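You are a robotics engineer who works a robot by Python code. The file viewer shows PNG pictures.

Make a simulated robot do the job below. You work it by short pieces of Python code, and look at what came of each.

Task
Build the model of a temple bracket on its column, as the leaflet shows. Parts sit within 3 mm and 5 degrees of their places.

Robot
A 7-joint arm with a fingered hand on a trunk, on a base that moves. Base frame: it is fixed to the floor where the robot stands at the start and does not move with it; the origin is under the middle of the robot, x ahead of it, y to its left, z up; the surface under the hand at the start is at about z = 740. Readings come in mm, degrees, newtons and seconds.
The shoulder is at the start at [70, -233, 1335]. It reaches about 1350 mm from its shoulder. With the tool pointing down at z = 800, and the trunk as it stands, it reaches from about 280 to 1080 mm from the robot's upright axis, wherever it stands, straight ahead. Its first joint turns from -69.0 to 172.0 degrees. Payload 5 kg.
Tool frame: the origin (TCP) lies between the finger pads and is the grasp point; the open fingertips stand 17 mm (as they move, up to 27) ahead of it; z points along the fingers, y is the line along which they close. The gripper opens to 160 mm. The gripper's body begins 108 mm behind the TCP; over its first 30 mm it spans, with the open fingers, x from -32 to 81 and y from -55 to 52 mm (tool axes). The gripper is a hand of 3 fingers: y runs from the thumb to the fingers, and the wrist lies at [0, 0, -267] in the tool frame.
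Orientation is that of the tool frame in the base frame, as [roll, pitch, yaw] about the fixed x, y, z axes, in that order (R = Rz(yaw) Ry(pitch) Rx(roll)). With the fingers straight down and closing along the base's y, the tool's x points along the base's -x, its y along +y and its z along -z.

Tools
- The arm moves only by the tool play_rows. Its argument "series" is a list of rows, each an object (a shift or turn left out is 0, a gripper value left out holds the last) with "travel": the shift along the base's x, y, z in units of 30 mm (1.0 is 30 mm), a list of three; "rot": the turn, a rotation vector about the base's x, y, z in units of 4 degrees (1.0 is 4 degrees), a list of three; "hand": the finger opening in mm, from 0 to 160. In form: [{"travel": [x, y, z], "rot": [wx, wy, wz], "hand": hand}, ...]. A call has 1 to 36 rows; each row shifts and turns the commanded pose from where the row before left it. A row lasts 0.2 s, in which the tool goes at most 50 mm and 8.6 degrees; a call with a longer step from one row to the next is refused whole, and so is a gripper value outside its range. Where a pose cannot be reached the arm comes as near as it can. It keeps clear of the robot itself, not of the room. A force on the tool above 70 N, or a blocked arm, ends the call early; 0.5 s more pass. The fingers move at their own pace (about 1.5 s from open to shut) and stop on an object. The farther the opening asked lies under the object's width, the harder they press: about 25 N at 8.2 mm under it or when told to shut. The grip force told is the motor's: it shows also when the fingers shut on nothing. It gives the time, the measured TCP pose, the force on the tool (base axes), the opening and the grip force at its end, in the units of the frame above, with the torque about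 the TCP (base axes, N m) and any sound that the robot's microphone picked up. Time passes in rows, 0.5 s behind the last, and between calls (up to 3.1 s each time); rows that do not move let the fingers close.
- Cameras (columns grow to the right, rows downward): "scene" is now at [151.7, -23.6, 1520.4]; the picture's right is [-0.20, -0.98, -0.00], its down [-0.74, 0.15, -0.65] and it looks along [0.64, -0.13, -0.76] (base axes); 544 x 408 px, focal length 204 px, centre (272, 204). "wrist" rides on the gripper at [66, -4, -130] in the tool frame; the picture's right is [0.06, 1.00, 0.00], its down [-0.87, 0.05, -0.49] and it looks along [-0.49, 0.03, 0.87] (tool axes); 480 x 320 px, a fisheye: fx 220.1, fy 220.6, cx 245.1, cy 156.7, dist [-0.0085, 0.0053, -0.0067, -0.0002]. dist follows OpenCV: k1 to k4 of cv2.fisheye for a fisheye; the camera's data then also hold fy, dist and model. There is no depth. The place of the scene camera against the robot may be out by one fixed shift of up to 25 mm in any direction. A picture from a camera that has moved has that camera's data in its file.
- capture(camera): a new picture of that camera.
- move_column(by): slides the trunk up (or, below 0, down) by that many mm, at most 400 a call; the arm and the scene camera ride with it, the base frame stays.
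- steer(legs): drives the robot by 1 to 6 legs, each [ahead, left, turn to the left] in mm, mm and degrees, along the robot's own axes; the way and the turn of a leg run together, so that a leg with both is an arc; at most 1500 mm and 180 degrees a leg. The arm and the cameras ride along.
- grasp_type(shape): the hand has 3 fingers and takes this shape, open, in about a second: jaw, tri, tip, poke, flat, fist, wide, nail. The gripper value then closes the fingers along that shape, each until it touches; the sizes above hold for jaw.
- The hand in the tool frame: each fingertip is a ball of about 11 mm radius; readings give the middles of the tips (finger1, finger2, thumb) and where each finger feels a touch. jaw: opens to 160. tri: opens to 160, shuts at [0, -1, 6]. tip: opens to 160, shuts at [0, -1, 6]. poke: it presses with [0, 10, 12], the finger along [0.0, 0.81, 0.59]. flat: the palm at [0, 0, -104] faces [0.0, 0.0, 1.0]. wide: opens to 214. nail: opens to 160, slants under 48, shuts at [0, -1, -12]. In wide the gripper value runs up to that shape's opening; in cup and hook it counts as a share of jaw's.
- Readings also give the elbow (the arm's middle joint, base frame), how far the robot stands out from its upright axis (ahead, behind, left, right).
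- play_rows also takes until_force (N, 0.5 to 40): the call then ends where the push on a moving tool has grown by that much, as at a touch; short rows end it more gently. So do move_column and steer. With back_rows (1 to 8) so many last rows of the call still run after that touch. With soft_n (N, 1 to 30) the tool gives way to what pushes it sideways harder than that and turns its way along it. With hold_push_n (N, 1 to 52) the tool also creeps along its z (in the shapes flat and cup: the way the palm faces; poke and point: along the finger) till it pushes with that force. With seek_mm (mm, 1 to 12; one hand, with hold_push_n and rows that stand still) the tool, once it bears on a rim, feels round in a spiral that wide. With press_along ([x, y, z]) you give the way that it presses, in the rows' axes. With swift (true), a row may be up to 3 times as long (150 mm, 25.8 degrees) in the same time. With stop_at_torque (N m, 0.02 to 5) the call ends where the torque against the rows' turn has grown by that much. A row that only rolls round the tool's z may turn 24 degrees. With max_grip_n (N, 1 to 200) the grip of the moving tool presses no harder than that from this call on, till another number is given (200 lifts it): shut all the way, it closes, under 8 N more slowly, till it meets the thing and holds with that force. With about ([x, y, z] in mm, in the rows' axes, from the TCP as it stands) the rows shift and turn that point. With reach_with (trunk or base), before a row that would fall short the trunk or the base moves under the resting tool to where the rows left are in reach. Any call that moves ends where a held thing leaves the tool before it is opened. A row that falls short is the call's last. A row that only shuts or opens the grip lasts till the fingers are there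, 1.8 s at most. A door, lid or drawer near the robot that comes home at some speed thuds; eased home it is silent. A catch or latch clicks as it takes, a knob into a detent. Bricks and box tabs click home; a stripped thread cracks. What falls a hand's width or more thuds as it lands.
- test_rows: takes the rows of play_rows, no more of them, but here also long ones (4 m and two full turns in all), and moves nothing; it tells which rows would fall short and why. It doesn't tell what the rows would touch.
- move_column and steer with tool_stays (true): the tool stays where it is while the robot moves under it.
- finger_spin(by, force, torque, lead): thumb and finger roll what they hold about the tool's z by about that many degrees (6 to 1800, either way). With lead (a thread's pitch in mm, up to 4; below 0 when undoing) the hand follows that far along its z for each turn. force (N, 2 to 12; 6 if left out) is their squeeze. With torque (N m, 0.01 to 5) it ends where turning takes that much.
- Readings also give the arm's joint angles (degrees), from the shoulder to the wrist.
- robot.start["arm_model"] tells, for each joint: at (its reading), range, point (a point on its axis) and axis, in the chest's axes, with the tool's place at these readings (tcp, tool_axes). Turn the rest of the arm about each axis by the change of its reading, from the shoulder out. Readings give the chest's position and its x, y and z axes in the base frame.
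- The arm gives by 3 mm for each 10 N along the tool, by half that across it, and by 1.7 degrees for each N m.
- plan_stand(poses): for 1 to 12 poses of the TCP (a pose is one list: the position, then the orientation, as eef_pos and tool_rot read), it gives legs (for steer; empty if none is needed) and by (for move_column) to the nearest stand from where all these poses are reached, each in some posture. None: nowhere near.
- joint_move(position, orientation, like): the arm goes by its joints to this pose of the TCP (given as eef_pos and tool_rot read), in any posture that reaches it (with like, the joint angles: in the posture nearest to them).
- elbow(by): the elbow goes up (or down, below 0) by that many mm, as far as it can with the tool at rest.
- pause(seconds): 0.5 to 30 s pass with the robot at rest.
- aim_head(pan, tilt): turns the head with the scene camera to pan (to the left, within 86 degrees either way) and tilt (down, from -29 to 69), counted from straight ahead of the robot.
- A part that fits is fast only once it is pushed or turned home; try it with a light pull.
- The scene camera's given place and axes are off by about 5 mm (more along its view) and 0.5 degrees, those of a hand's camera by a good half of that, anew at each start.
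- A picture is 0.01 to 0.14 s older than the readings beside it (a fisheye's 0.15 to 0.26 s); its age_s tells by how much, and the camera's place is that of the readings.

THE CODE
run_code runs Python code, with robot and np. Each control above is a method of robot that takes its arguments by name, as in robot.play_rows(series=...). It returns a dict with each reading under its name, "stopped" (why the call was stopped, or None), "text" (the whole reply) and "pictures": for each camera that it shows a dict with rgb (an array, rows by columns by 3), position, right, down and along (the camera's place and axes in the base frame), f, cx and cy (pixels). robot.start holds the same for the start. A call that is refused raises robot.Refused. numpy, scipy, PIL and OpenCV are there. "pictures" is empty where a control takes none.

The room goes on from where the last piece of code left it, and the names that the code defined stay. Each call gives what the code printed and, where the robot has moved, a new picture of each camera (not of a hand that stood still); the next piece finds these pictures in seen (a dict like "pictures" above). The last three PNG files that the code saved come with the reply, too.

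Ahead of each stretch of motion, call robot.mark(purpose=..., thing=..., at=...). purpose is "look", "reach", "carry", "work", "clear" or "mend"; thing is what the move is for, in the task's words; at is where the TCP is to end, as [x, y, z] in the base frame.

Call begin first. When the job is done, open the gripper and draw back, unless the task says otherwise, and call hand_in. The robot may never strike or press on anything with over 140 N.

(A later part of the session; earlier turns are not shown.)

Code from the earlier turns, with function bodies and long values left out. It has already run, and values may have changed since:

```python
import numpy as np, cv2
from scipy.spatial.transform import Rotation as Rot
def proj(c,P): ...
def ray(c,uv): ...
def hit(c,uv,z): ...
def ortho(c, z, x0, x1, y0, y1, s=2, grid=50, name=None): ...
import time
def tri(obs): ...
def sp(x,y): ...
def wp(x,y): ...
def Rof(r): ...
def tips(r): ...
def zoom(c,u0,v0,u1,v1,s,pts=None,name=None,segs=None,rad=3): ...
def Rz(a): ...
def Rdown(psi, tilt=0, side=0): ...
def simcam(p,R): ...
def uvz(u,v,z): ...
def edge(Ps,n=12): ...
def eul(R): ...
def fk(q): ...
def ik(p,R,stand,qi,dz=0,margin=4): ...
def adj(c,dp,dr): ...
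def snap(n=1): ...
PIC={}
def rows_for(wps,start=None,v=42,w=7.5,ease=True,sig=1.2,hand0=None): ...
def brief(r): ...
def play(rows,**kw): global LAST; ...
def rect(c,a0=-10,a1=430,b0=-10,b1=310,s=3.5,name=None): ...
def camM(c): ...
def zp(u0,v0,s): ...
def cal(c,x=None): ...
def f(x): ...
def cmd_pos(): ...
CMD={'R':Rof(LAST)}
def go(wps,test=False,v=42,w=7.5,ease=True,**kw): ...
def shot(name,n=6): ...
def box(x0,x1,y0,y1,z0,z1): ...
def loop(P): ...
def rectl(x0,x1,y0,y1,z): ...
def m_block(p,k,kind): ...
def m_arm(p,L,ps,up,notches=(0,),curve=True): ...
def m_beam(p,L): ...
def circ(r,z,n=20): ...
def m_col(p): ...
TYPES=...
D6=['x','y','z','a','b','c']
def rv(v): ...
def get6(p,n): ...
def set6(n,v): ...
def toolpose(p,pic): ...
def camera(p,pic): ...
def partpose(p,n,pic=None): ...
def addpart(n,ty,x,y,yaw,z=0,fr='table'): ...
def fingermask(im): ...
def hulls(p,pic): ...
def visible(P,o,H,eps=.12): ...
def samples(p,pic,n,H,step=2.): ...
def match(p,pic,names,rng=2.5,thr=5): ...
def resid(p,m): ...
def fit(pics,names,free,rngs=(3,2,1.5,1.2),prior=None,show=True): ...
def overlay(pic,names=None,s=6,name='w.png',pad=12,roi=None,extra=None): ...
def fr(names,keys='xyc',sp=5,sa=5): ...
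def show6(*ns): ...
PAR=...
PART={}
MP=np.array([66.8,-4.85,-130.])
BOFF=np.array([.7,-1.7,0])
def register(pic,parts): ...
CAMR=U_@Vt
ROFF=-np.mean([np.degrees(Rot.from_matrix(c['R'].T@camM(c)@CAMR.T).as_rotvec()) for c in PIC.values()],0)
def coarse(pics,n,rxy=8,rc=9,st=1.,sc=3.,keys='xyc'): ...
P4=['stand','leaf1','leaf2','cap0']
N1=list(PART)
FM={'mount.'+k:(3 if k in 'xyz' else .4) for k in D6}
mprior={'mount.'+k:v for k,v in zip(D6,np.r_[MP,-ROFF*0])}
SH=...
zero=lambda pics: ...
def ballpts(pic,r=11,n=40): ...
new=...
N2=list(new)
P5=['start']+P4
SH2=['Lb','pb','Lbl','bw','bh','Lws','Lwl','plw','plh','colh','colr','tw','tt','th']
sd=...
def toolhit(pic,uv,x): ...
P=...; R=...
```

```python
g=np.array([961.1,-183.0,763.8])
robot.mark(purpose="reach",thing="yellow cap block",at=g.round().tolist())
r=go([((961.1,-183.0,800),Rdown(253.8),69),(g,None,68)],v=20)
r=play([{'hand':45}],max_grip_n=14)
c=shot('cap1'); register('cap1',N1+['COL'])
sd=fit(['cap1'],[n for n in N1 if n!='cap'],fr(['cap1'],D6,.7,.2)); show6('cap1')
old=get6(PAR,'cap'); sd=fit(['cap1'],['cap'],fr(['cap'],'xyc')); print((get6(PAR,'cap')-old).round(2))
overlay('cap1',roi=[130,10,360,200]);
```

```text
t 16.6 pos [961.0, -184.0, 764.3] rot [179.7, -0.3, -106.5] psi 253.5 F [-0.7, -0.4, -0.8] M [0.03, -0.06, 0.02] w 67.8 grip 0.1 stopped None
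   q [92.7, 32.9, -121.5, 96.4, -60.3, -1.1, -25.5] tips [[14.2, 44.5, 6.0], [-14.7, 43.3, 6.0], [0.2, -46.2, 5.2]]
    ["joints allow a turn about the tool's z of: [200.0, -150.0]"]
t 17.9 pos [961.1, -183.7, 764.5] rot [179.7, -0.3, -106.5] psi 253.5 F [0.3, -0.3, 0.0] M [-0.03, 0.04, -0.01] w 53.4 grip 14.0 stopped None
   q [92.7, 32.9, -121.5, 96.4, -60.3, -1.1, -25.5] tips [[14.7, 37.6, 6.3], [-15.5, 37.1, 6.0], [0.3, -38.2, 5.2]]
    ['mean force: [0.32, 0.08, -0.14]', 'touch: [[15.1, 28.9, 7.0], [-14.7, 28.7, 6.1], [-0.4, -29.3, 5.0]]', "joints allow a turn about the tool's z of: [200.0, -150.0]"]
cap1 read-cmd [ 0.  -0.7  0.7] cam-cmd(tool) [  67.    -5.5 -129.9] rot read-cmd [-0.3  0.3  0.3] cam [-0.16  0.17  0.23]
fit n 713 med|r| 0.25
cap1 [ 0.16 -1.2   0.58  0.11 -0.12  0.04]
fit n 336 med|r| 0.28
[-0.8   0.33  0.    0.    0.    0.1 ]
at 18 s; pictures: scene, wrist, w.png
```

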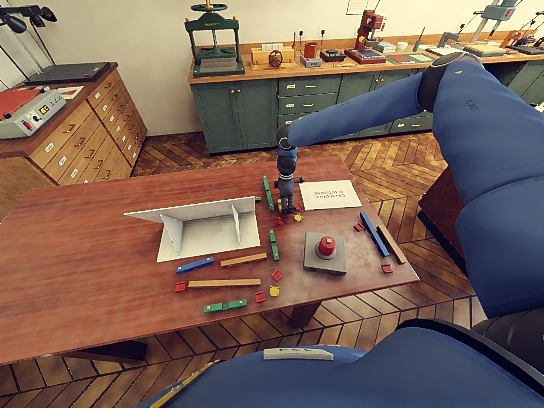

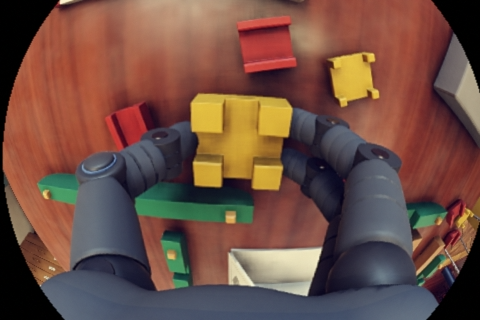

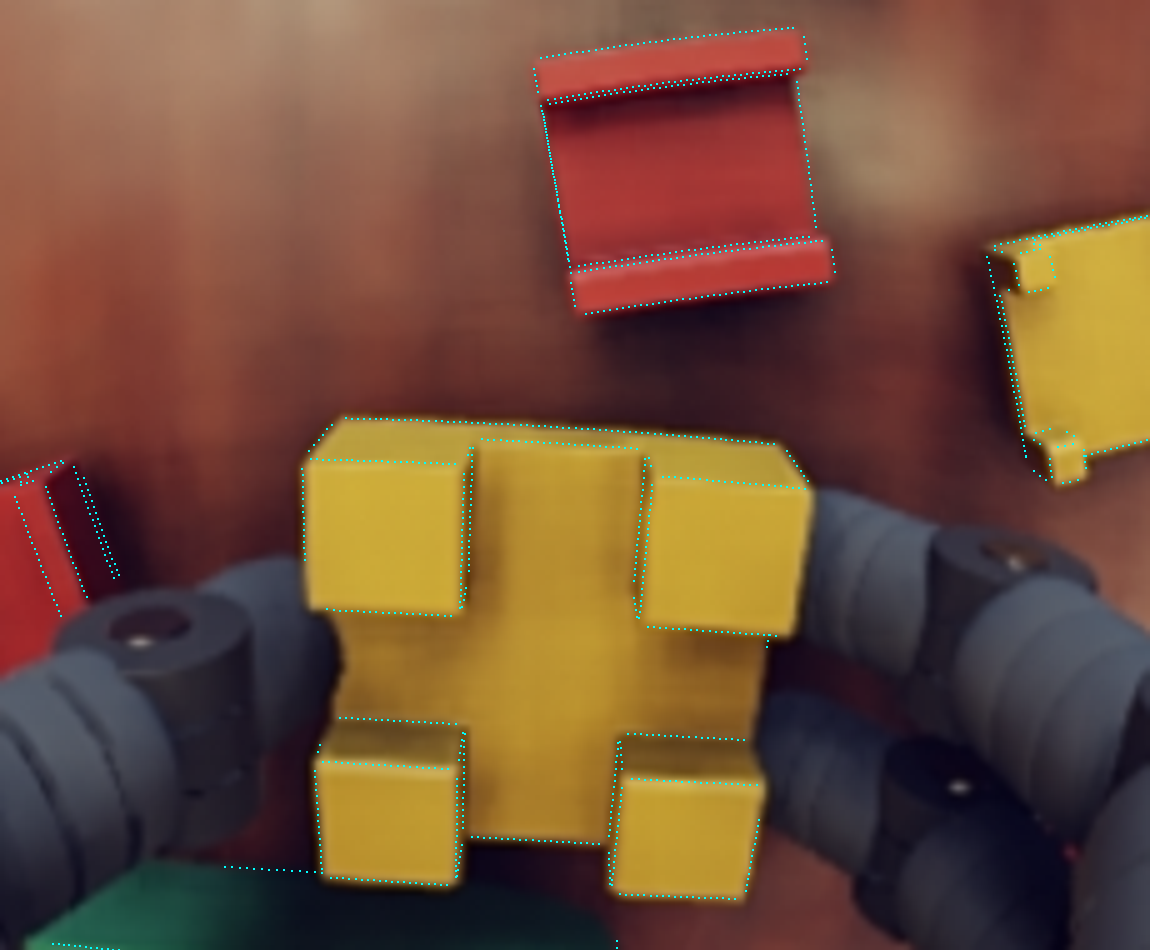

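```python
FL=np.diag([1,-1,-1.])
def tohand(n,pic):
    t,R=partpose(PAR,n,pic); P,Rt=toolpose(PAR,pic); Rt=Rt@FL; tl=Rt.T@(t-P); Rl=Rt.T@R
    yaw=np.degrees(np.arctan2(Rl[1,0],Rl[0,0])); ab=np.degrees(Rot.from_matrix(Rl@Rz(-yaw)).as_rotvec())
    h=n+'@h'; PART[h]=(PART[n][0],'tool'); set6(h,np.r_[tl,ab[:2],yaw]); return h
h=tohand('cap','cap1'); show6(h)
set6('cap',old)
PIC['cap1']['parts']=[n for n in N1 if n!='cap']+['COL',h]
def ax(psi): return np.array([np.cos(np.radians(psi)),np.sin(np.radians(psi)),0])
col=get6(PAR,'COL')[:3]; psi=235.7
view=col-40*ax(psi)+[0,0,888]
robot.mark(purpose="carry",thing="yellow cap block",at=[671,-216,863])
r=go([((961,-183,815),None,None,22),((860,-180,880),Rdown(246),None),(view,Rdown(psi),None)],v=40)
TABLE=[n for n in PART if PART[n][1]=='table']; TABLE.remove('cap')
c=shot('cap2'); register('cap2',TABLE+[h])
overlay('cap2',roi=[0,0,480,320],s=3);
```

```text
cap@h [ 6.000e-02  5.000e-01 -2.443e+01  2.300e-01  8.000e-02  9.023e+01]
t 20.8 pos [694.0, -183.4, 889.4] rot [179.7, 0.0, -124.4] psi 235.6 F [0.2, 0.0, -1.2] M [0.02, -0.01, -0.01] w 53.2 grip 14.0 stopped None
   q [103.7, 52.7, -121.0, 136.7, -70.2, -8.4, 10.2] tips [[15.0, 37.0, 6.3], [-15.5, 37.1, 6.0], [0.3, -38.2, 5.2]]
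    ['touch: [[15.3, 28.6, 6.7], [-15.1, 28.4, 6.1], [0.4, -28.8, 5.0]]', "joints allow a turn about the tool's z of: [160.0, -180.0]"]
cap2 read-cmd [ 0.5 -0.2  1.4] cam-cmd(tool) [  66.2   -6.2 -130.4] rot read-cmd [-0.3 -0.   0.1] cam [-0.12 -0.03  0.1 ]
at 21 s; pictures: scene, wrist, w.png
```

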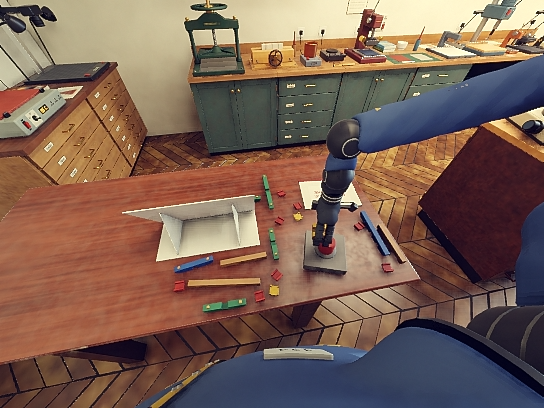

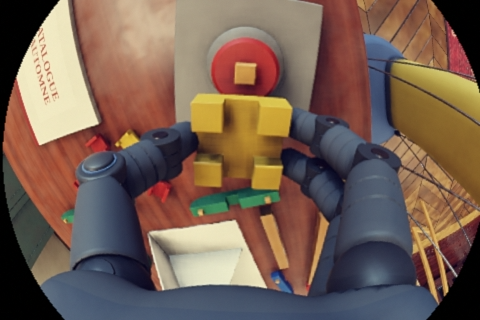

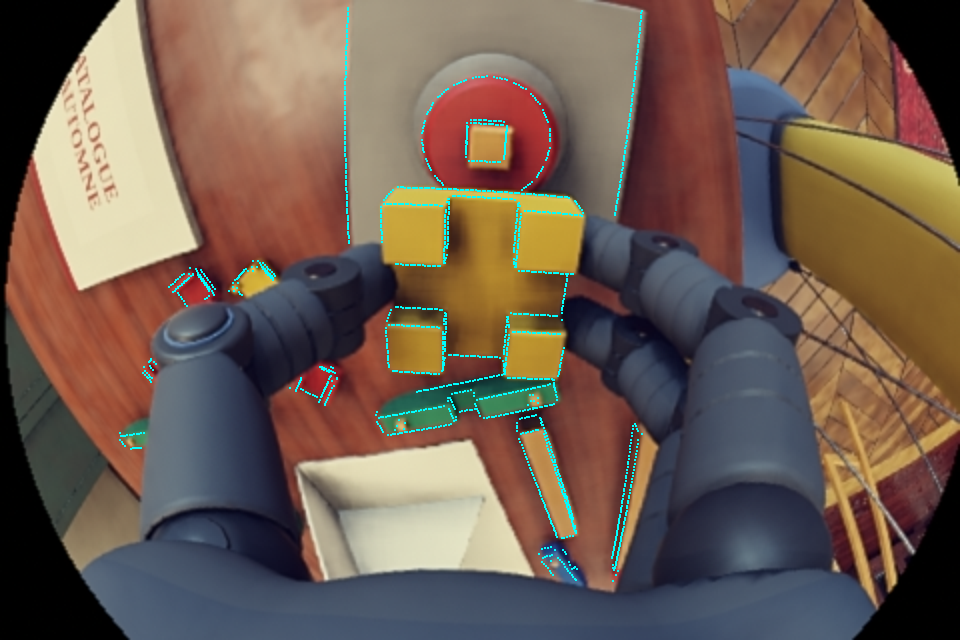

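```python
def m_col(p):
    a=p['plw']/2;h=p['plh'];zc=p['colh'];t=p['tw']/2;tt=p['tt']/2;th=zc+p['th']
    E=rectl(-a,a,-a,a,h)+[((i*a,j*a,0),(i*a,j*a,h)) for i in(-1,1) for j in(-1,1)]
    E+=loop(circ(p['colr'],zc,28))+rectl(-t,t,-t,t,zc)+rectl(-tt,tt,-tt,tt,th)
    return E,[box(-a,a,-a,a,0,h),np.array(circ(p['colr']+.5,h)+circ(p['colr']+.5,zc-8)+circ(p['colr']-.5,zc)),np.vstack([box(-t,t,-t,t,zc-1,zc),box(-tt,tt,-tt,tt,th,th)]),np.array(circ(42,h)+circ(42,h+5))]
TYPES['col']=(m_col,TYPES['col'][1])
PAR['COL.x']-=1.0; PAR['COL.y']+=1.6
PIC['cap2']['mask'][:,372:]=True
PA=['start','stand','leaf1','leaf2','cap0','cap1','cap2']
def gfit(pics,shape,extra={},rngs=(2,1.5,1.2),names=None):
    names=names or sorted({n for p in pics for n in PIC[p]['parts']})
    free={**FM,**fr(pics,D6,.7,.13),'tz':2,**{k:(4 if k[0]=='L' or k=='colh' else 1.5) for k in shape}}
    for n in names: free.update(fr([n],'xyc') if PART[n][1]=='table' else fr([n],D6,2,1))
    free.update(extra)
    return fit(pics,names,free,prior={**mprior,**zero(pics),'tz':740},rngs=rngs)
t0=time.time(); sd=gfit(PA,SH+SH2,rngs=(3,2,1.5,1.2)); print(time.time()-t0)
np.set_printoptions(suppress=True,linewidth=160)
show6('mount',*PA,'COL',h,'G2'); print({k:(float(round(PAR[k],1)),float(round(sd[k],1))) for k in SH+SH2+['tz','mount.x','mount.y','mount.z','COL.x','COL.y','COL.c']})
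overlay('cap2',roi=[165,0,330,130],s=8);
```

```text
fit n 5846 med|r| 0.19
11.458573341369629
mount [  64.26   -0.82 -130.62    0.05   -0.27   -0.35]
start [-0.16 -0.07 -0.17  0.05  0.08 -0.02]
stand [-0.37  0.25  0.93  0.05  0.06  0.02]
leaf1 [ 0.34 -0.96 -0.27 -0.01  0.03  0.09]
leaf2 [-0.35  0.31  0.48 -0.1   0.02 -0.02]
cap0 [-0.1   1.1  -1.35 -0.04 -0.06  0.01]
cap1 [ 0.06 -0.44 -0.11 -0.01 -0.   -0.  ]
cap2 [ 0.7  -0.27  0.5   0.06 -0.26 -0.02]
COL [ 670.49 -215.19    0.      0.      0.    -34.58]
cap@h [  0.26   0.59 -24.22   0.3    1.14  90.15]
G2 [791.87 -44.28   0.     0.     0.   -15.94]
{'cw': (58.4, 0.2), 'ch': (34.8, 0.3), 'chf': (23.1, 0.3), 'csl': (21.0, 0.1), 'cht': (13.4, 0.4), 'cwb': (43.4, 1.0), 'sw': (32.2, 0.1), 'sh': (18.5, 0.3), 'shf': (10.8, 0.3), 'ssl': (21.6, 0.1), 'sht': (10.3, 0.3), 'swb': (25.0, 0.7), 'aw': (20.2, 0.1), 'ah': (25.0, 0.2), 'nw': (21.3, 0.3), 'nd': (13.4, 0.3), 'he': (12.7, 0.6), 'pt': (7.6, 0.2), 'ph': (6.6, 0.2), 'Ls': (144.2, 0.4), 'ps': (54.0, 0.2), 'Ll': (240.7, 0.6), 'pl': (102.4, 0.3), 'Lb': (144.3, 1.5), 'pb': (54.2, 0.7), 'Lbl': (221.3, 1.7), 'bw': (20.9, 0.2), 'bh': (19.5, 0.6), 'Lws': (180.6, 1.0), 'Lwl': (269.7, 3.7), 'plw': (159.7, 0.3), 'plh': (33.4, 0.4), 'colh': (102.3, 1.0), 'colr': (27.4, 0.2), 'tw': (16.2, 0.4), 'tt': (15.6, 0.3), 'th': (9.8, 1.1), 'tz': (739.8, 1.3), 'mount.x': (64.3, 0.6), 'mount.y': (-0.8, 0.6), 'mount.z': (-130.6, 1.3), 'COL.x': (670.5, 0.6), 'COL.y': (-215.2, 0.6), 'COL.c': (-34.6, 0.1)}
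at 21 s; pictures: w.png
```

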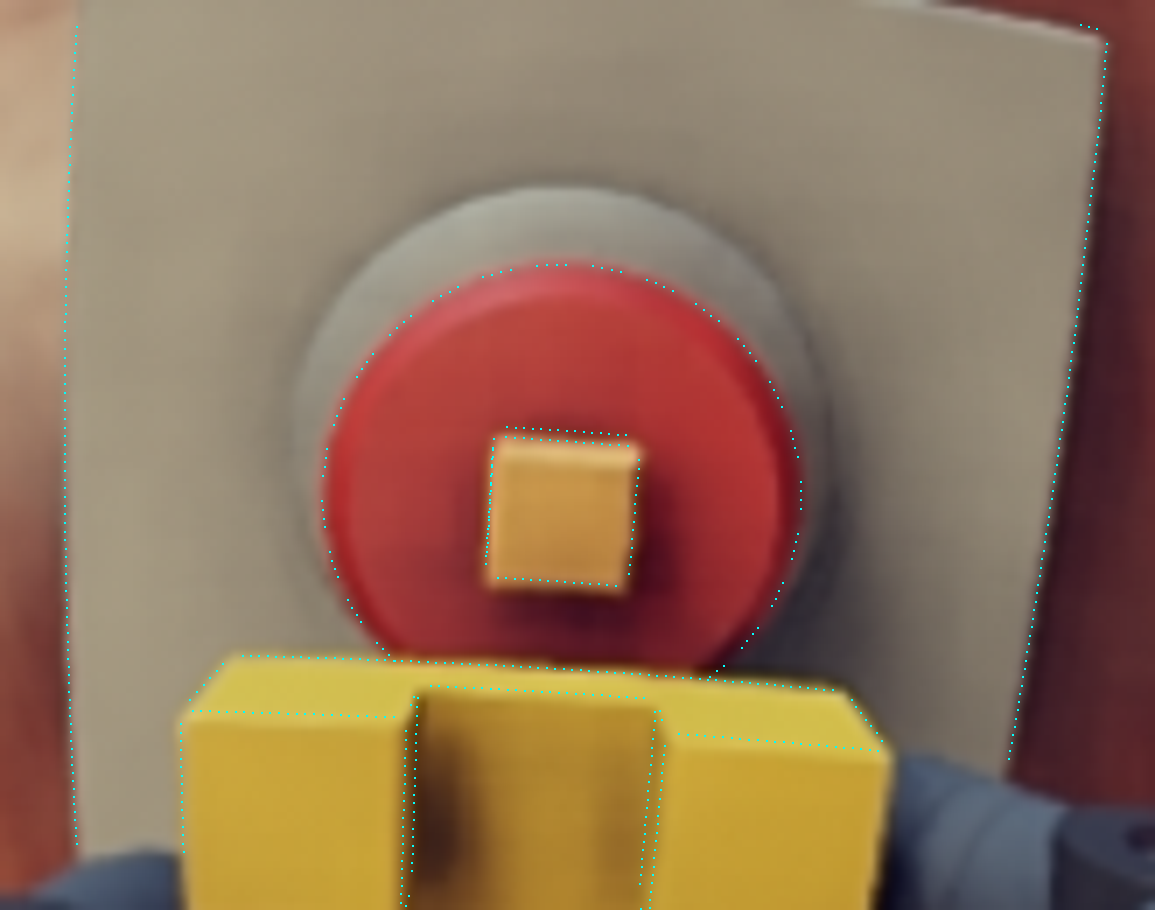

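```python
cm=camera(PAR,'cap2'); P,R=toolpose(PAR,'cap2')
ten=hit(cm,zp(165,0,7)(563,512),851); print('tenon',ten.round(2),'tool-cmd',(P-CMD['p']).round(2),np.degrees(Rot.from_matrix(R@CMD['R'].T).as_rotvec()).round(2))
set6(h,[0.1,0.55,-24.3,0.2,0.3,90.2])
t,Rp=partpose(PAR,h,'cap2'); print(t,np.degrees(np.arctan2(Rp[1,0],Rp[0,0])))
d=ten-t; d[2]=0; print(d)
yawerr=(-34.58-np.degrees(np.arctan2(Rp[1,0],Rp[0,0]))+45)%90-45; print(yawerr)
tgt=CMD['p']+d
robot.mark(purpose="carry",thing="yellow cap block",at=[round(tgt[0]),round(tgt[1]),868])
r=go([(tgt+[0,0,-3],Rz(yawerr)@CMD['R'],None)],v=14)
c=shot('cap3'); register('cap3',TABLE+[h]); PIC['cap3']['mask'][:,372:]=True
fit(['cap3'],['COL','G2','W1','R4'],fr(['cap3'],D6,.7,.13)); t,Rp=partpose(PAR,h,'cap3'); print(t.round(2),np.degrees(np.arctan2(Rp[1,0],Rp[0,0])))
```

```text
tenon [ 670.46 -215.01  851.  ] tool-cmd [0.98 1.43 0.91] [ 0.21 -0.02 -0.09]
[ 694.87241381 -182.06307611  864.6089992 ] -34.1917656164629
[-24.41503264 -32.94519419   0.        ]
-0.38823438353709605
t 22.2 pos [670.0, -216.3, 884.7] rot [179.5, -0.4, -124.9] psi 235.1 F [0.1, 0.9, -0.6] M [0.02, -0.01, -0.03] w 53.2 grip 13.7 stopped None
   q [103.8, 57.9, -121.8, 137.7, -71.3, -9.4, 6.5] tips [[15.0, 37.0, 6.3], [-15.5, 37.1, 6.0], [0.3, -38.2, 5.2]]
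    ['touch: [[15.1, 28.8, 6.7], [-15.4, 28.5, 5.6], [-0.3, -29.1, 5.3]]', "joints allow a turn about the tool's z of: [160.0, -170.0]"]
cap3 read-cmd [ 0.9 -0.2 -0.3] cam-cmd(tool) [  65.5   -6.6 -129.8] rot read-cmd [-0.5   0.4   0.21] cam [-0.09  0.26  0.3 ]
fit n 393 med|r| 0.15
[ 669.26 -215.19  860.44] -34.60135307690397
at 22 s; pictures: scene, wrist
```

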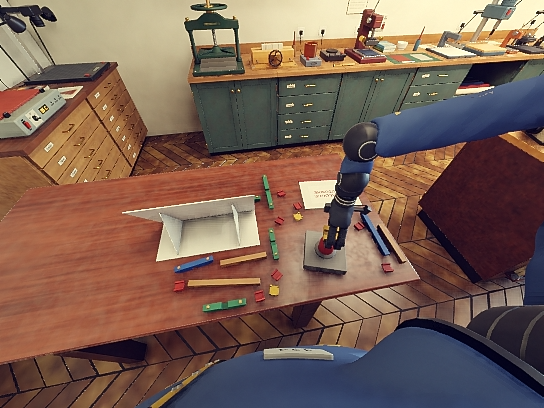

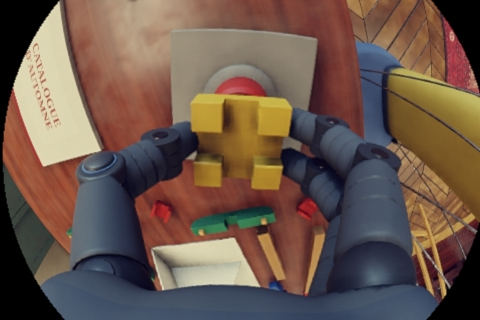

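```python
p=CMD['p']+[1.0,0.15,0]
r=go([(p+[0,0,-3],None,None,3),(np.r_[p[:2],862],None,None,3)],ease=False,until_force=5)
```

```text
t 23.8 pos [670.6, -217.4, 876.6] rot [179.5, -0.4, -124.9] psi 235.1 F [0.4, -0.4, 0.1] M [0.03, -0.01, -0.01] w 53.2 grip 14.2 stopped stopped in row 6: the force on the tool changed by as much as was asked; the commanded pose now lies on the row's line, as far along as the tool got
   q [102.7, 57.9, -121.8, 137.0, -71.0, -10.3, 5.9] tips [[15.0, 37.0, 6.3], [-15.5, 37.1, 6.0], [0.3, -38.2, 5.2]]
    ['touch: [[15.2, 28.8, 6.6], [-15.8, 29.3, 6.2], [0.1, -29.1, 5.8]]', "joints allow a turn about the tool's z of: [160.0, -170.0]", "stopped in row 6: the force on the tool changed by as much as was asked; the commanded pose now lies on the row's line, as far along as the tool got"]
   cmd now [ 670.7 -215.8  876. ]
at 24 s; pictures: scene, wrist
```

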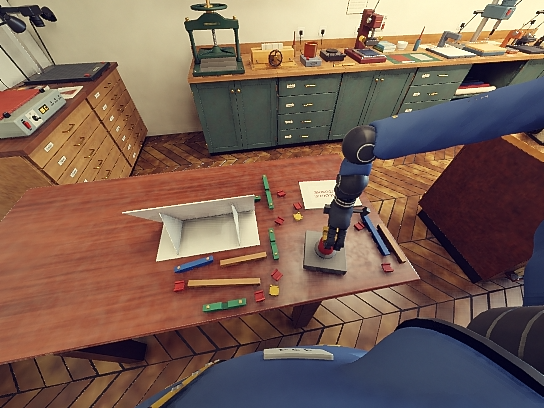

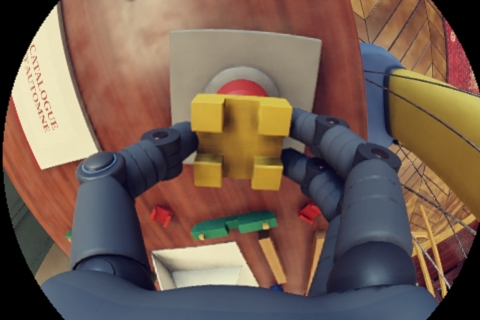

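```python
c=shot('cap4'); register('cap4',TABLE+[h]); PIC['cap4']['mask'][:,372:]=True
def m_col(p):
    a=p['plw']/2;h=p['plh'];zc=p['colh'];t=p['tw']/2;th=zc+p['th']
    E=rectl(-a,a,-a,a,h)+[((i*a,j*a,0),(i*a,j*a,h)) for i in(-1,1) for j in(-1,1)]
    E+=loop(circ(p['colr'],zc-p['coldz'],28))+loop(circ(p['colri'],zc,28))+rectl(-t,t,-t,t,th-1.5)
    return E,[box(-a,a,-a,a,0,h),np.array(circ(p['colr']-.3,h)+circ(p['colr']-.3,zc-p['coldz'])+circ(p['colri']-.2,zc)),box(-t,t,-t,t,zc-1,th-1.5),np.array(circ(40,h)+circ(40,h+5))]
PAR.update(coldz=4,colri=24.3,colh=104,th=9)
TYPES['col']=(m_col,['plw','plh','colh','colr','coldz','colri','tw','th'])
SH2=['Lb','pb','Lbl','bw','bh','Lws','Lwl']+TYPES['col'][1]
PA+=['cap3','cap4']
sd=gfit(PA,SH+SH2,rngs=(2,1.5,1.2))
show6('mount',*PA,'COL',h); print({k:(float(round(PAR[k],1)),float(round(sd[k],1))) for k in TYPES['col'][1]+['tz']})
for k in ['cap2','cap3','cap4']:
    t,Rp=partpose(PAR,h,k); print(k,t.round(2),np.degrees(np.arctan2(Rp[1,0],Rp[0,0])).round(2),(toolpose(PAR,k)[0]-PIC[k]['cmd'][0]).round(2),(toolpose(PAR,k)[0]-PIC[k]['p']).round(2))
overlay('cap4',roi=[165,20,330,200],s=6); overlay('cap2',roi=[195,15,295,105],s=8,name='s.png');
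```

```text
cap4 read-cmd [-0.1 -1.6  0.6] cam-cmd(tool) [  67.5   -6.7 -131.9] rot read-cmd [-0.5   0.4   0.21] cam [-0.13  0.26  0.22]
fit n 7619 med|r| 0.19
mount [  64.12   -0.89 -130.83    0.01   -0.23   -0.34]
start [ 0.05 -0.03 -0.13  0.02  0.05 -0.06]
stand [-0.33  0.1   0.99  0.02  0.05  0.01]
leaf1 [ 0.38 -0.85 -0.29  0.    0.03  0.08]
leaf2 [-0.33  0.43  0.49 -0.09  0.03 -0.05]
cap0 [-0.08  1.14 -1.18 -0.09 -0.04 -0.04]
cap1 [ 0.   -0.5   0.03 -0.01 -0.02 -0.03]
cap2 [ 0.9  -0.33  0.98  0.07 -0.19 -0.01]
cap3 [-0.57  0.28  0.64  0.07 -0.    0.13]
cap4 [-0.03 -0.22 -1.53 -0.03  0.04  0.02]
COL [ 670.62 -214.81    0.      0.      0.    -34.57]
cap@h [  0.06   0.39 -24.36  -0.04   1.3   90.26]
{'plw': (159.7, 0.3), 'plh': (34.1, 0.3), 'colh': (106.2, 1.0), 'colr': (27.6, 0.2), 'coldz': (3.6, 1.0), 'colri': (24.2, 0.2), 'tw': (16.3, 0.2), 'th': (7.7, 1.0), 'tz': (740.0, 1.3)}
cap2 [ 694.94 -181.99  865.03] -34.12 [1.18 1.37 1.39] [ 0.67  1.58 -0.01]
cap3 [ 669.49 -214.72  860.74] -34.57 [0.29 1.7  0.1 ] [-0.64  1.87  0.4 ]
cap4 [ 670.45 -216.54  851.68] -34.61 [-0.31 -0.43  0.01] [-0.24  1.18 -0.56]
at 24 s; pictures: w.png, s.png
```

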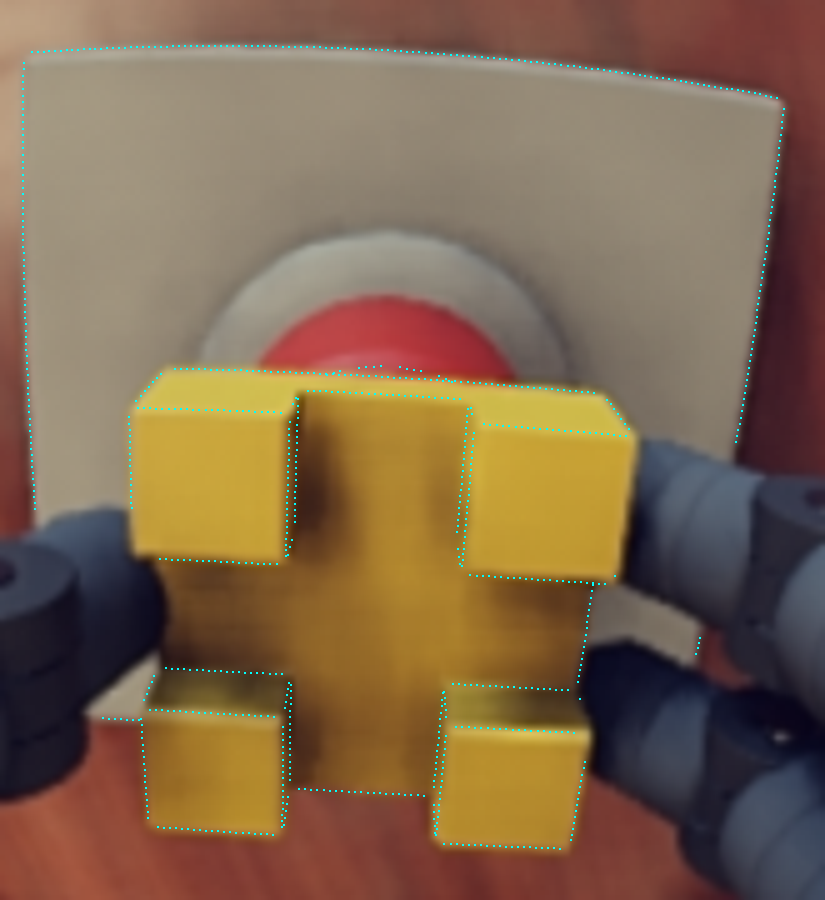

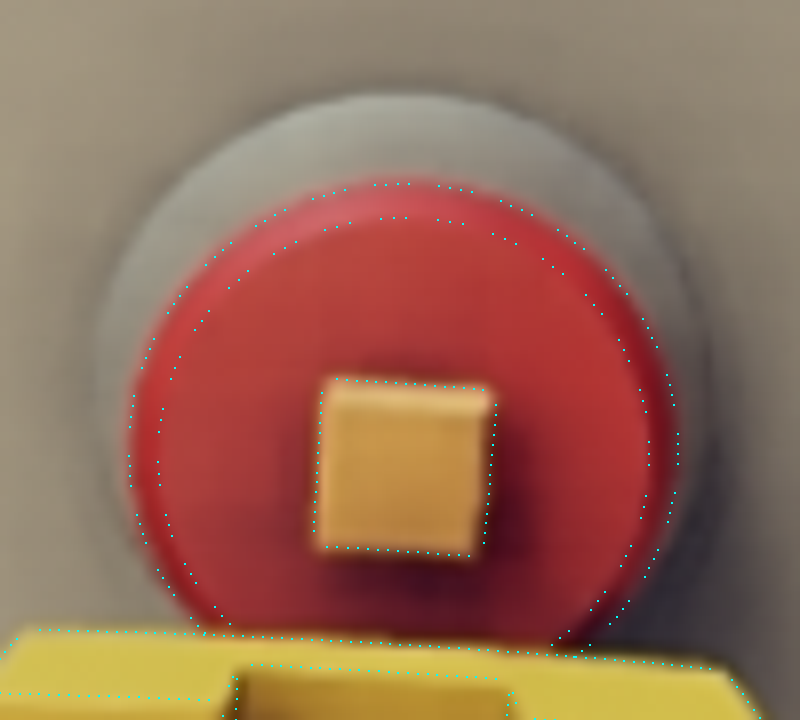

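```python
p=CMD['p']+[0.15,1.7,0.3]
r=go([(p,None,None,2),(p+[0,0,-1],None,None,1),(np.r_[p[:2],866],None,None,2)],ease=False,until_force=6)
c=shot('cap5'); register('cap5',TABLE+[h]); PIC['cap5']['mask'][:,372:]=True
fit(['cap5'],['COL','G2','W1','R4','R2'],fr(['cap5'],D6,.7,.13)); t,Rp=partpose(PAR,h,'cap5'); print(t.round(2),np.degrees(np.arctan2(Rp[1,0],Rp[0,0])),(toolpose(PAR,'cap5')[0]-CMD['p']).round(2))
```

```text
t 25.6 pos [671.2, -213.9, 866.2] rot [179.5, -0.4, -124.9] psi 235.1 F [-0.2, 0.3, -0.2] M [-0.01, -0.01, 0.0] w 53.2 grip 14.4 stopped None
   q [101.4, 57.4, -121.9, 136.6, -70.4, -11.4, 5.9] tips [[15.0, 37.0, 6.3], [-15.5, 37.1, 6.0], [0.3, -38.2, 5.2]]
    ['touch: [[15.2, 29.0, 5.5], [-15.1, 29.5, 6.5], [-0.5, -28.9, 5.3]]', "joints allow a turn about the tool's z of: [160.0, -170.0]"]
cap5 read-cmd [0.4 0.2 0.2] cam-cmd(tool) [  65.4   -5.6 -130.9] rot read-cmd [-0.5   0.4   0.21] cam [-0.28  0.32  0.26]
fit n 460 med|r| 0.15
[ 670.68 -213.91  842.41] -34.583474169220324 [-0.22  0.48  0.78]
at 26 s; pictures: scene, wrist
```

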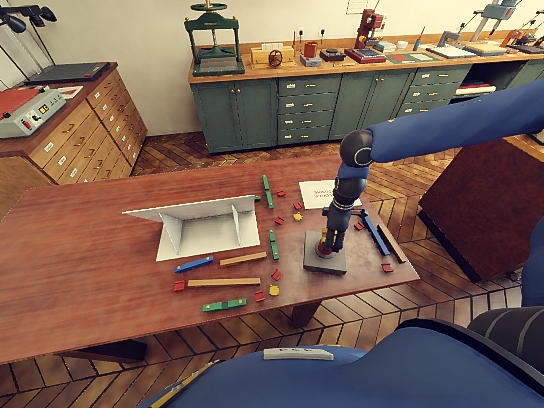

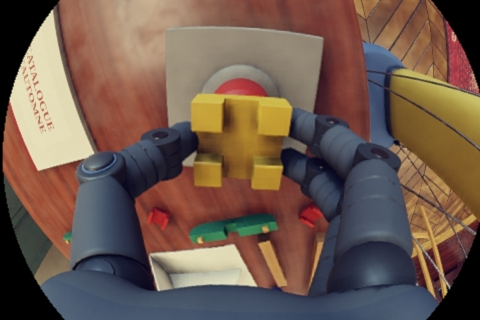

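```python
r=go([(CMD['p']+[0,-0.4,-6],None,None,1.5)],ease=False,until_force=5)
c=shot('cap6'); register('cap6',TABLE+[h]); PIC['cap6']['mask'][:,372:]=True
fit(['cap6'],['COL','G2','W1','R4','R2'],fr(['cap6'],D6,.7,.13)); t,Rp=partpose(PAR,h,'cap6'); print(t.round(2),np.degrees(np.arctan2(Rp[1,0],Rp[0,0])),(toolpose(PAR,'cap6')[0]-CMD['p']).round(2))
```

```text
t 27.0 pos [672.5, -214.9, 863.7] rot [179.5, -0.4, -124.9] psi 235.1 F [0.4, 0.8, 1.6] M [-0.05, 0.0, -0.01] w 52.9 grip 14.1 stopped stopped in row 4: the force on the tool changed by as much as was asked; the commanded pose now lies on the row's line, as far along as the tool got
   q [101.2, 57.3, -121.9, 136.4, -70.3, -11.6, 5.8] tips [[15.0, 37.0, 6.3], [-15.5, 37.1, 6.0], [0.3, -38.2, 5.2]]
    ['touch: [[15.1, 29.1, 6.1], [-14.9, 28.9, 6.1], [-0.1, -29.4, 3.9]]', "joints allow a turn about the tool's z of: [160.0, -170.0]", "stopped in row 4: the force on the tool changed by as much as was asked; the commanded pose now lies on the row's line, as far along as the tool got"]
   cmd now [ 670.7 -214.3  864.2]
cap6 read-cmd [ 1.8 -0.6 -0.5] cam-cmd(tool) [  65.    -7.2 -129. ] rot read-cmd [-0.5   0.4   0.21] cam [-0.17  0.26  0.2 ]
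fit n 462 med|r| 0.13
[ 671.02 -214.03  839.55] -34.578503362963026 [ 0.2   0.54 -0.26]
at 27 s; pictures: scene, wrist
```

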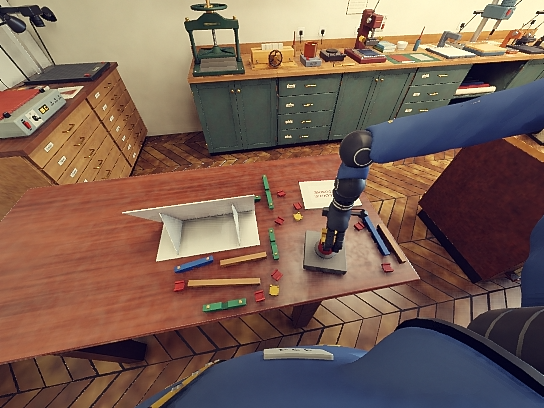

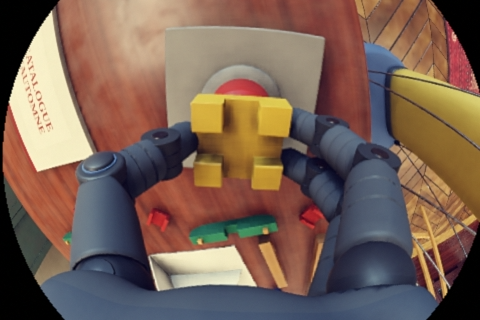

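```python
PAR.update(colh=100,th=12,colr=28.5,colri=25,tw=16.4)
def yawof(R): return np.degrees(np.arctan2(R[1,0],R[0,0]))
def toworld(h,pic):
    t,R=partpose(PAR,h,pic); n=h.split('@')[0]+'@m'; PART[n]=(PART[h][0],'world'); set6(n,np.r_[t,0,0,yawof(R)]); return n
STATE=TABLE+[toworld(h,'cap6')]; show6('cap@m')
GA=145.43; C0=np.array([670.8,-214.4,0])
def near(pic,n=None,dmax=330):
    c=camera(PAR,pic); out=[]
    for m in PIC[pic]['parts']:
        t,_=partpose(PAR,m,pic); uv=proj(c,t)
        if np.linalg.norm(t-c['position'])<dmax and -40<uv[0]<520 and -40<uv[1]<330: out.append(m)
    return out
def register(pic,parts):
    c=PIC[pic]; R=camM(c)@CAMR.T; U_,_,Vt=np.linalg.svd(R); R=U_@Vt; R=R@rv(ROFF)
    Pc=c['position']-R@MP-BOFF; Pm=(Pc+c['p']+c['cmd'][0])/3
    c['T']=(Pm,R); c['parts']=list(parts); c['mask']=fingermask(c['rgb']); set6(pic,np.zeros(6))
    c['parts']=near(pic,dmax=520)
def look(name,held=None):
    shot(name); register(name,STATE+([held] if held else [])); return name
def grasp_pose(n,psi,off,zb):
    """TCP so that the part's middle is at tool x=off and the tip middles are zb above its underside"""
    t,R=partpose(PAR,n); a=yawof(R); per=90 if PART[n][0]=='yel' else 180
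    psi=psi+((a-psi+per/2)%per-per/2); Rg=Rdown(psi)
    return t-off*Rg[:,0]+0.5*Rg[:,1]+[0,0,zb+5.8],Rg
g,Rg=grasp_pose('G1',254,52,20); print(g,yawof(Rg))
robot.mark(purpose="clear",thing="yellow cap block",at=[671,-214,905])
r=play([{'hand':70}]); 
robot.mark(purpose="reach",thing="short green arm",at=g.round().tolist())
r=go([(CMD['p']+[0,0,42],None,70,20),((665,-100,905),Rdown(241),56),(g+[0,-30,75],Rg,38),(g+[0,0,42],Rg,36,25)])
if r: look('g1a'); overlay('g1a',roi=[0,0,480,320])
```

```text
cap@m [ 671.02 -214.03  839.55    0.      0.    -34.58]
[662.8179444  259.92691773 765.78337202] -106.46590837269893
t 28.1 pos [671.7, -215.3, 864.1] rot [179.5, -0.4, -124.9] psi 235.1 F [-0.4, 0.9, -0.1] M [0.0, 0.0, -0.06] w 69.2 grip 0.1 stopped None
   q [101.2, 57.5, -121.9, 136.4, -70.3, -11.6, 5.6] tips [[15.2, 44.6, 6.7], [-15.0, 44.8, 5.9], [-0.4, -47.1, 5.0]]
    ['mean force: [0.38, 0.5, 0.94]', "joints allow a turn about the tool's z of: [160.0, -170.0]"]
t 32.5 pos [661.7, 258.1, 809.2] rot [179.6, 0.1, -106.8] psi 253.2 F [0.2, -0.3, 0.1] M [0.01, 0.01, -0.01] w 36.9 grip 0.1 stopped None
   q [91.4, -6.0, -115.7, 126.4, -67.8, -13.9, 41.6] tips [[15.6, 27.8, 7.0], [-15.3, 28.8, 5.7], [0.4, -29.6, 5.5]]
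    ["joints allow a turn about the tool's z of: [130.0, -220.0]"]
g1a read-cmd [-1.1 -1.8  1.4] cam-cmd(tool) [  69.4   -5.9 -131.6] rot read-cmd [-0.4  -0.1   0.33] cam [-0.11 -0.27  0.42]
at 33 s; pictures: scene, wrist, w.png
```

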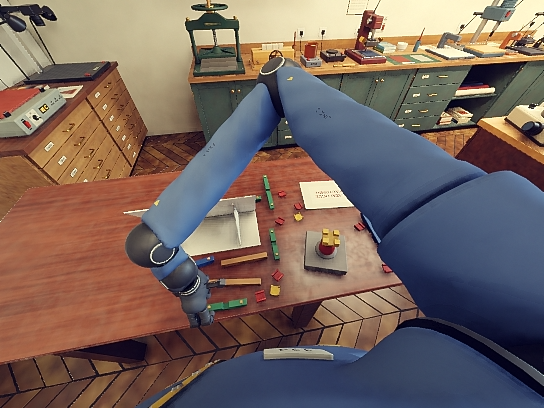

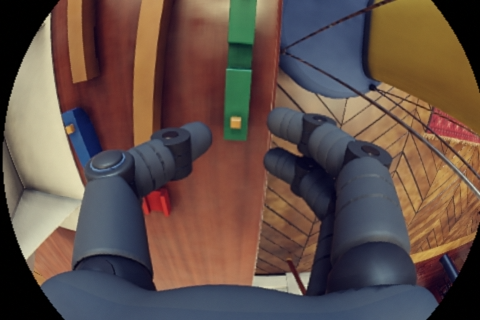

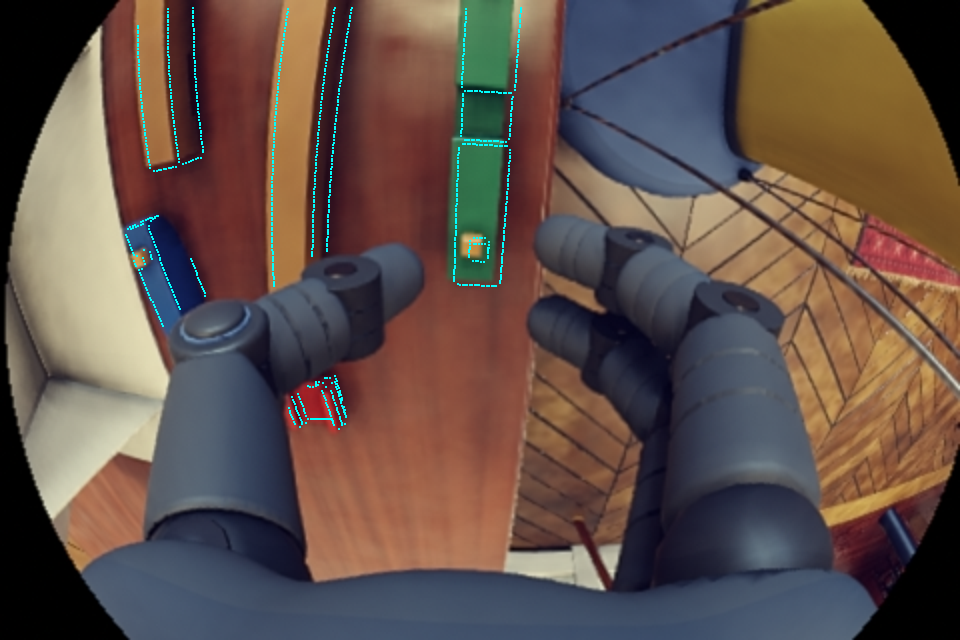

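```python
def refit(pic,names,rxy=5,others=True,extra={}):
    for n in names: coarse([pic],n,rxy,3,1.,1.5)
    ns=[n for n in near(pic) if PART[n][1]!='tool'] if others else names
    ns=sorted(set(ns)|set(names))
    free={**fr([pic],D6,.6,.13),**fr([n for n in ns if n not in names],'xyc',1.0,.7),**fr(names),**extra}
    return fit([pic],ns,free,prior=zero([pic]),rngs=(2.5,1.5,1.2))
def off(pic):
    P,R=toolpose(PAR,pic); p,Rc=PIC[pic]['cmd']; return (P-p),np.degrees(Rot.from_matrix(R@Rc.T).as_rotvec())
sd=refit('g1a',['G1','WL','W1','BS','R3']); show6('g1a','G1','WL','W1','BS','R3'); print(off('g1a'),sd['g1a.z'])
overlay('g1a',roi=[40,0,300,230]);
```

```text
fit n 564 med|r| 0.22
g1a [-0.09 -0.01  0.84 -0.13 -0.16 -0.  ]
G1 [650.78 207.05   0.     0.     0.    73.31]
WL [731.13 193.35   0.     0.     0.    66.34]
W1 [784.36  89.3    0.     0.     0.    76.18]
BS [846.2  270.92   0.     0.     0.    84.05]
R3 [787.85 338.92   0.     0.     0.    75.06]
(array([-0.60755319, -0.7951495 ,  1.94517292]), array([ 0.1687621 ,  0.04204624, -0.3947696 ])) 0.3676516965790624
at 33 s; pictures: w.png
```

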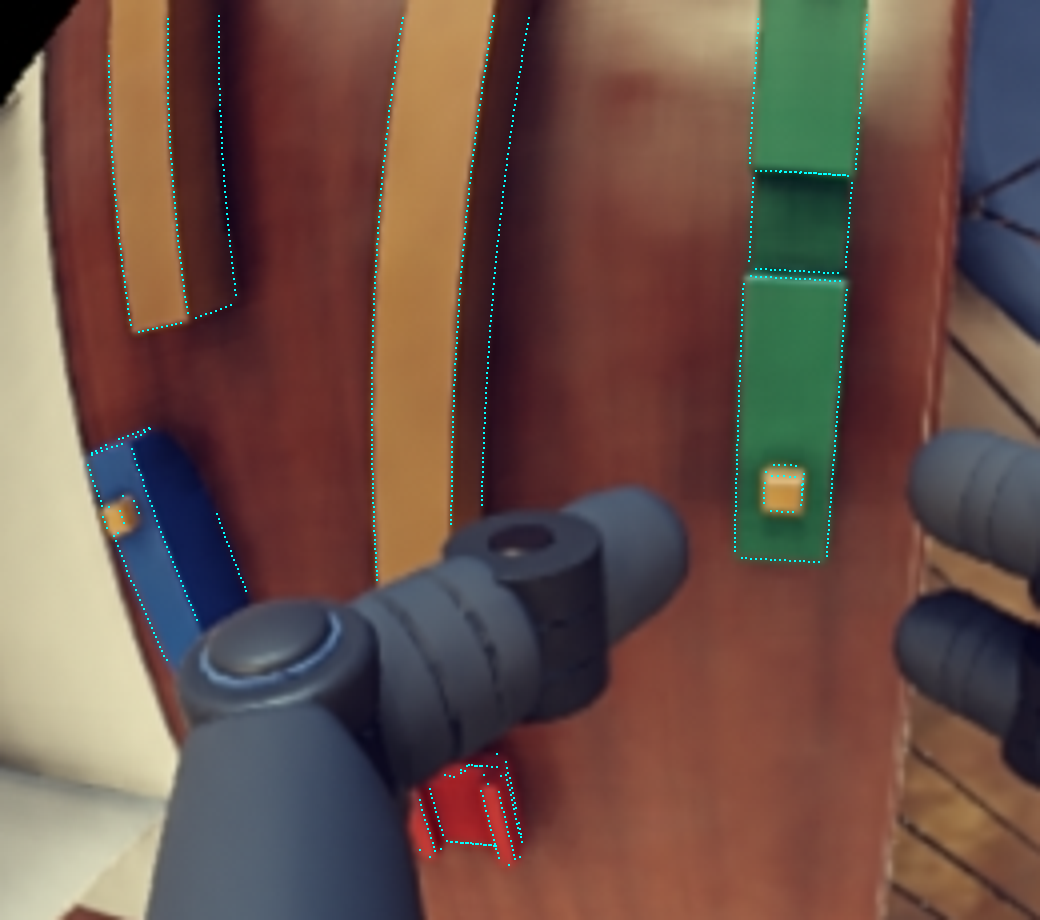

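```python
def pick(n,psi,offx,zb,pic,opening,width,force,k=.6,dz=None):
    g,Rg=grasp_pose(n,psi,offx,zb); o,orot=off(pic)
    tgt=g-k*o if dz is None else g-np.r_[k*o[:2],dz]; Rg=Rz(-orot[2])@Rg
    r=go([(np.r_[tgt[:2],max(tgt[2]+18,(tgt[2]+CMD['p'][2])/2)],Rg,opening),(tgt,None,opening)],v=14)
    r=play([{'hand':max(0,width-12)}],max_grip_n=force)
    nm=pic[:-1]+'b'; look(nm)
    old=get6(PAR,n); oth=[m for m in near(nm) if m!=n]
    fit([nm],oth+[n],{**fr([nm],D6,.6,.13),**fr(oth,'xyc',.01,.01),**fr([n],'xyc',3,3)},rngs=(3,2,1.5,1.2),show=False)
    print('moved by grip',(get6(PAR,n)-old).round(2),'off',off(nm)[0].round(1))
    h=tohand(n,nm); set6(n,old); STATE.remove(n); PIC[nm]['parts']=[m for m in PIC[nm]['parts'] if m!=n]+[h]; show6(h)
    return h
robot.mark(purpose="reach",thing="short green arm",at=grasp_pose('G1',254,52,20)[0].round().tolist())
h=pick('G1',254,52,20,'g1a',32,20,20)
overlay('g1b',roi=[130,0,350,220],s=4);
```

```text
t 34.0 pos [665.8, 259.8, 764.0] rot [179.6, 0.1, -106.3] psi 253.7 F [0.5, 0.2, 0.1] M [0.0, 0.0, -0.03] w 31.8 grip 0.1 stopped None
   q [87.7, -6.0, -118.9, 123.0, -66.4, -17.1, 37.7] tips [[15.0, 26.9, 7.0], [-15.0, 26.5, 5.5], [0.3, -27.4, 5.4]]
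    ["joints allow a turn about the tool's z of: [130.0, -210.0]"]
t 35.1 pos [665.9, 259.7, 764.3] rot [179.7, 0.1, -106.3] psi 253.7 F [0.2, -0.2, 0.6] M [-0.01, -0.01, -0.02] w 17.6 grip 19.8 stopped None
   q [87.8, -6.0, -118.9, 123.1, -66.3, -17.1, 37.8] tips [[14.9, 18.1, 6.2], [-14.9, 17.8, 6.3], [-0.4, -17.8, 4.1]]
    ['mean force: [-0.3, -0.18, 0.25]', 'touch: [[15.5, 10.2, 5.3], [-14.8, 9.8, 4.7], [0.1, -10.2, 4.3]]', "joints allow a turn about the tool's z of: [130.0, -210.0]"]
g1b read-cmd [ 0.3  2.2 -0.3] cam-cmd(tool) [  66.3   -5.1 -128.5] rot read-cmd [-0.3 -0.1  0. ] cam [-0.09 -0.2  -0.02]
moved by grip [-0.23  0.25  0.    0.    0.    0.25] off [-0.4  0.4  0.1]
G1@h [ 52.69   0.32 -24.65   0.23  -0.12 179.97]
at 35 s; pictures: scene, wrist, w.png
```

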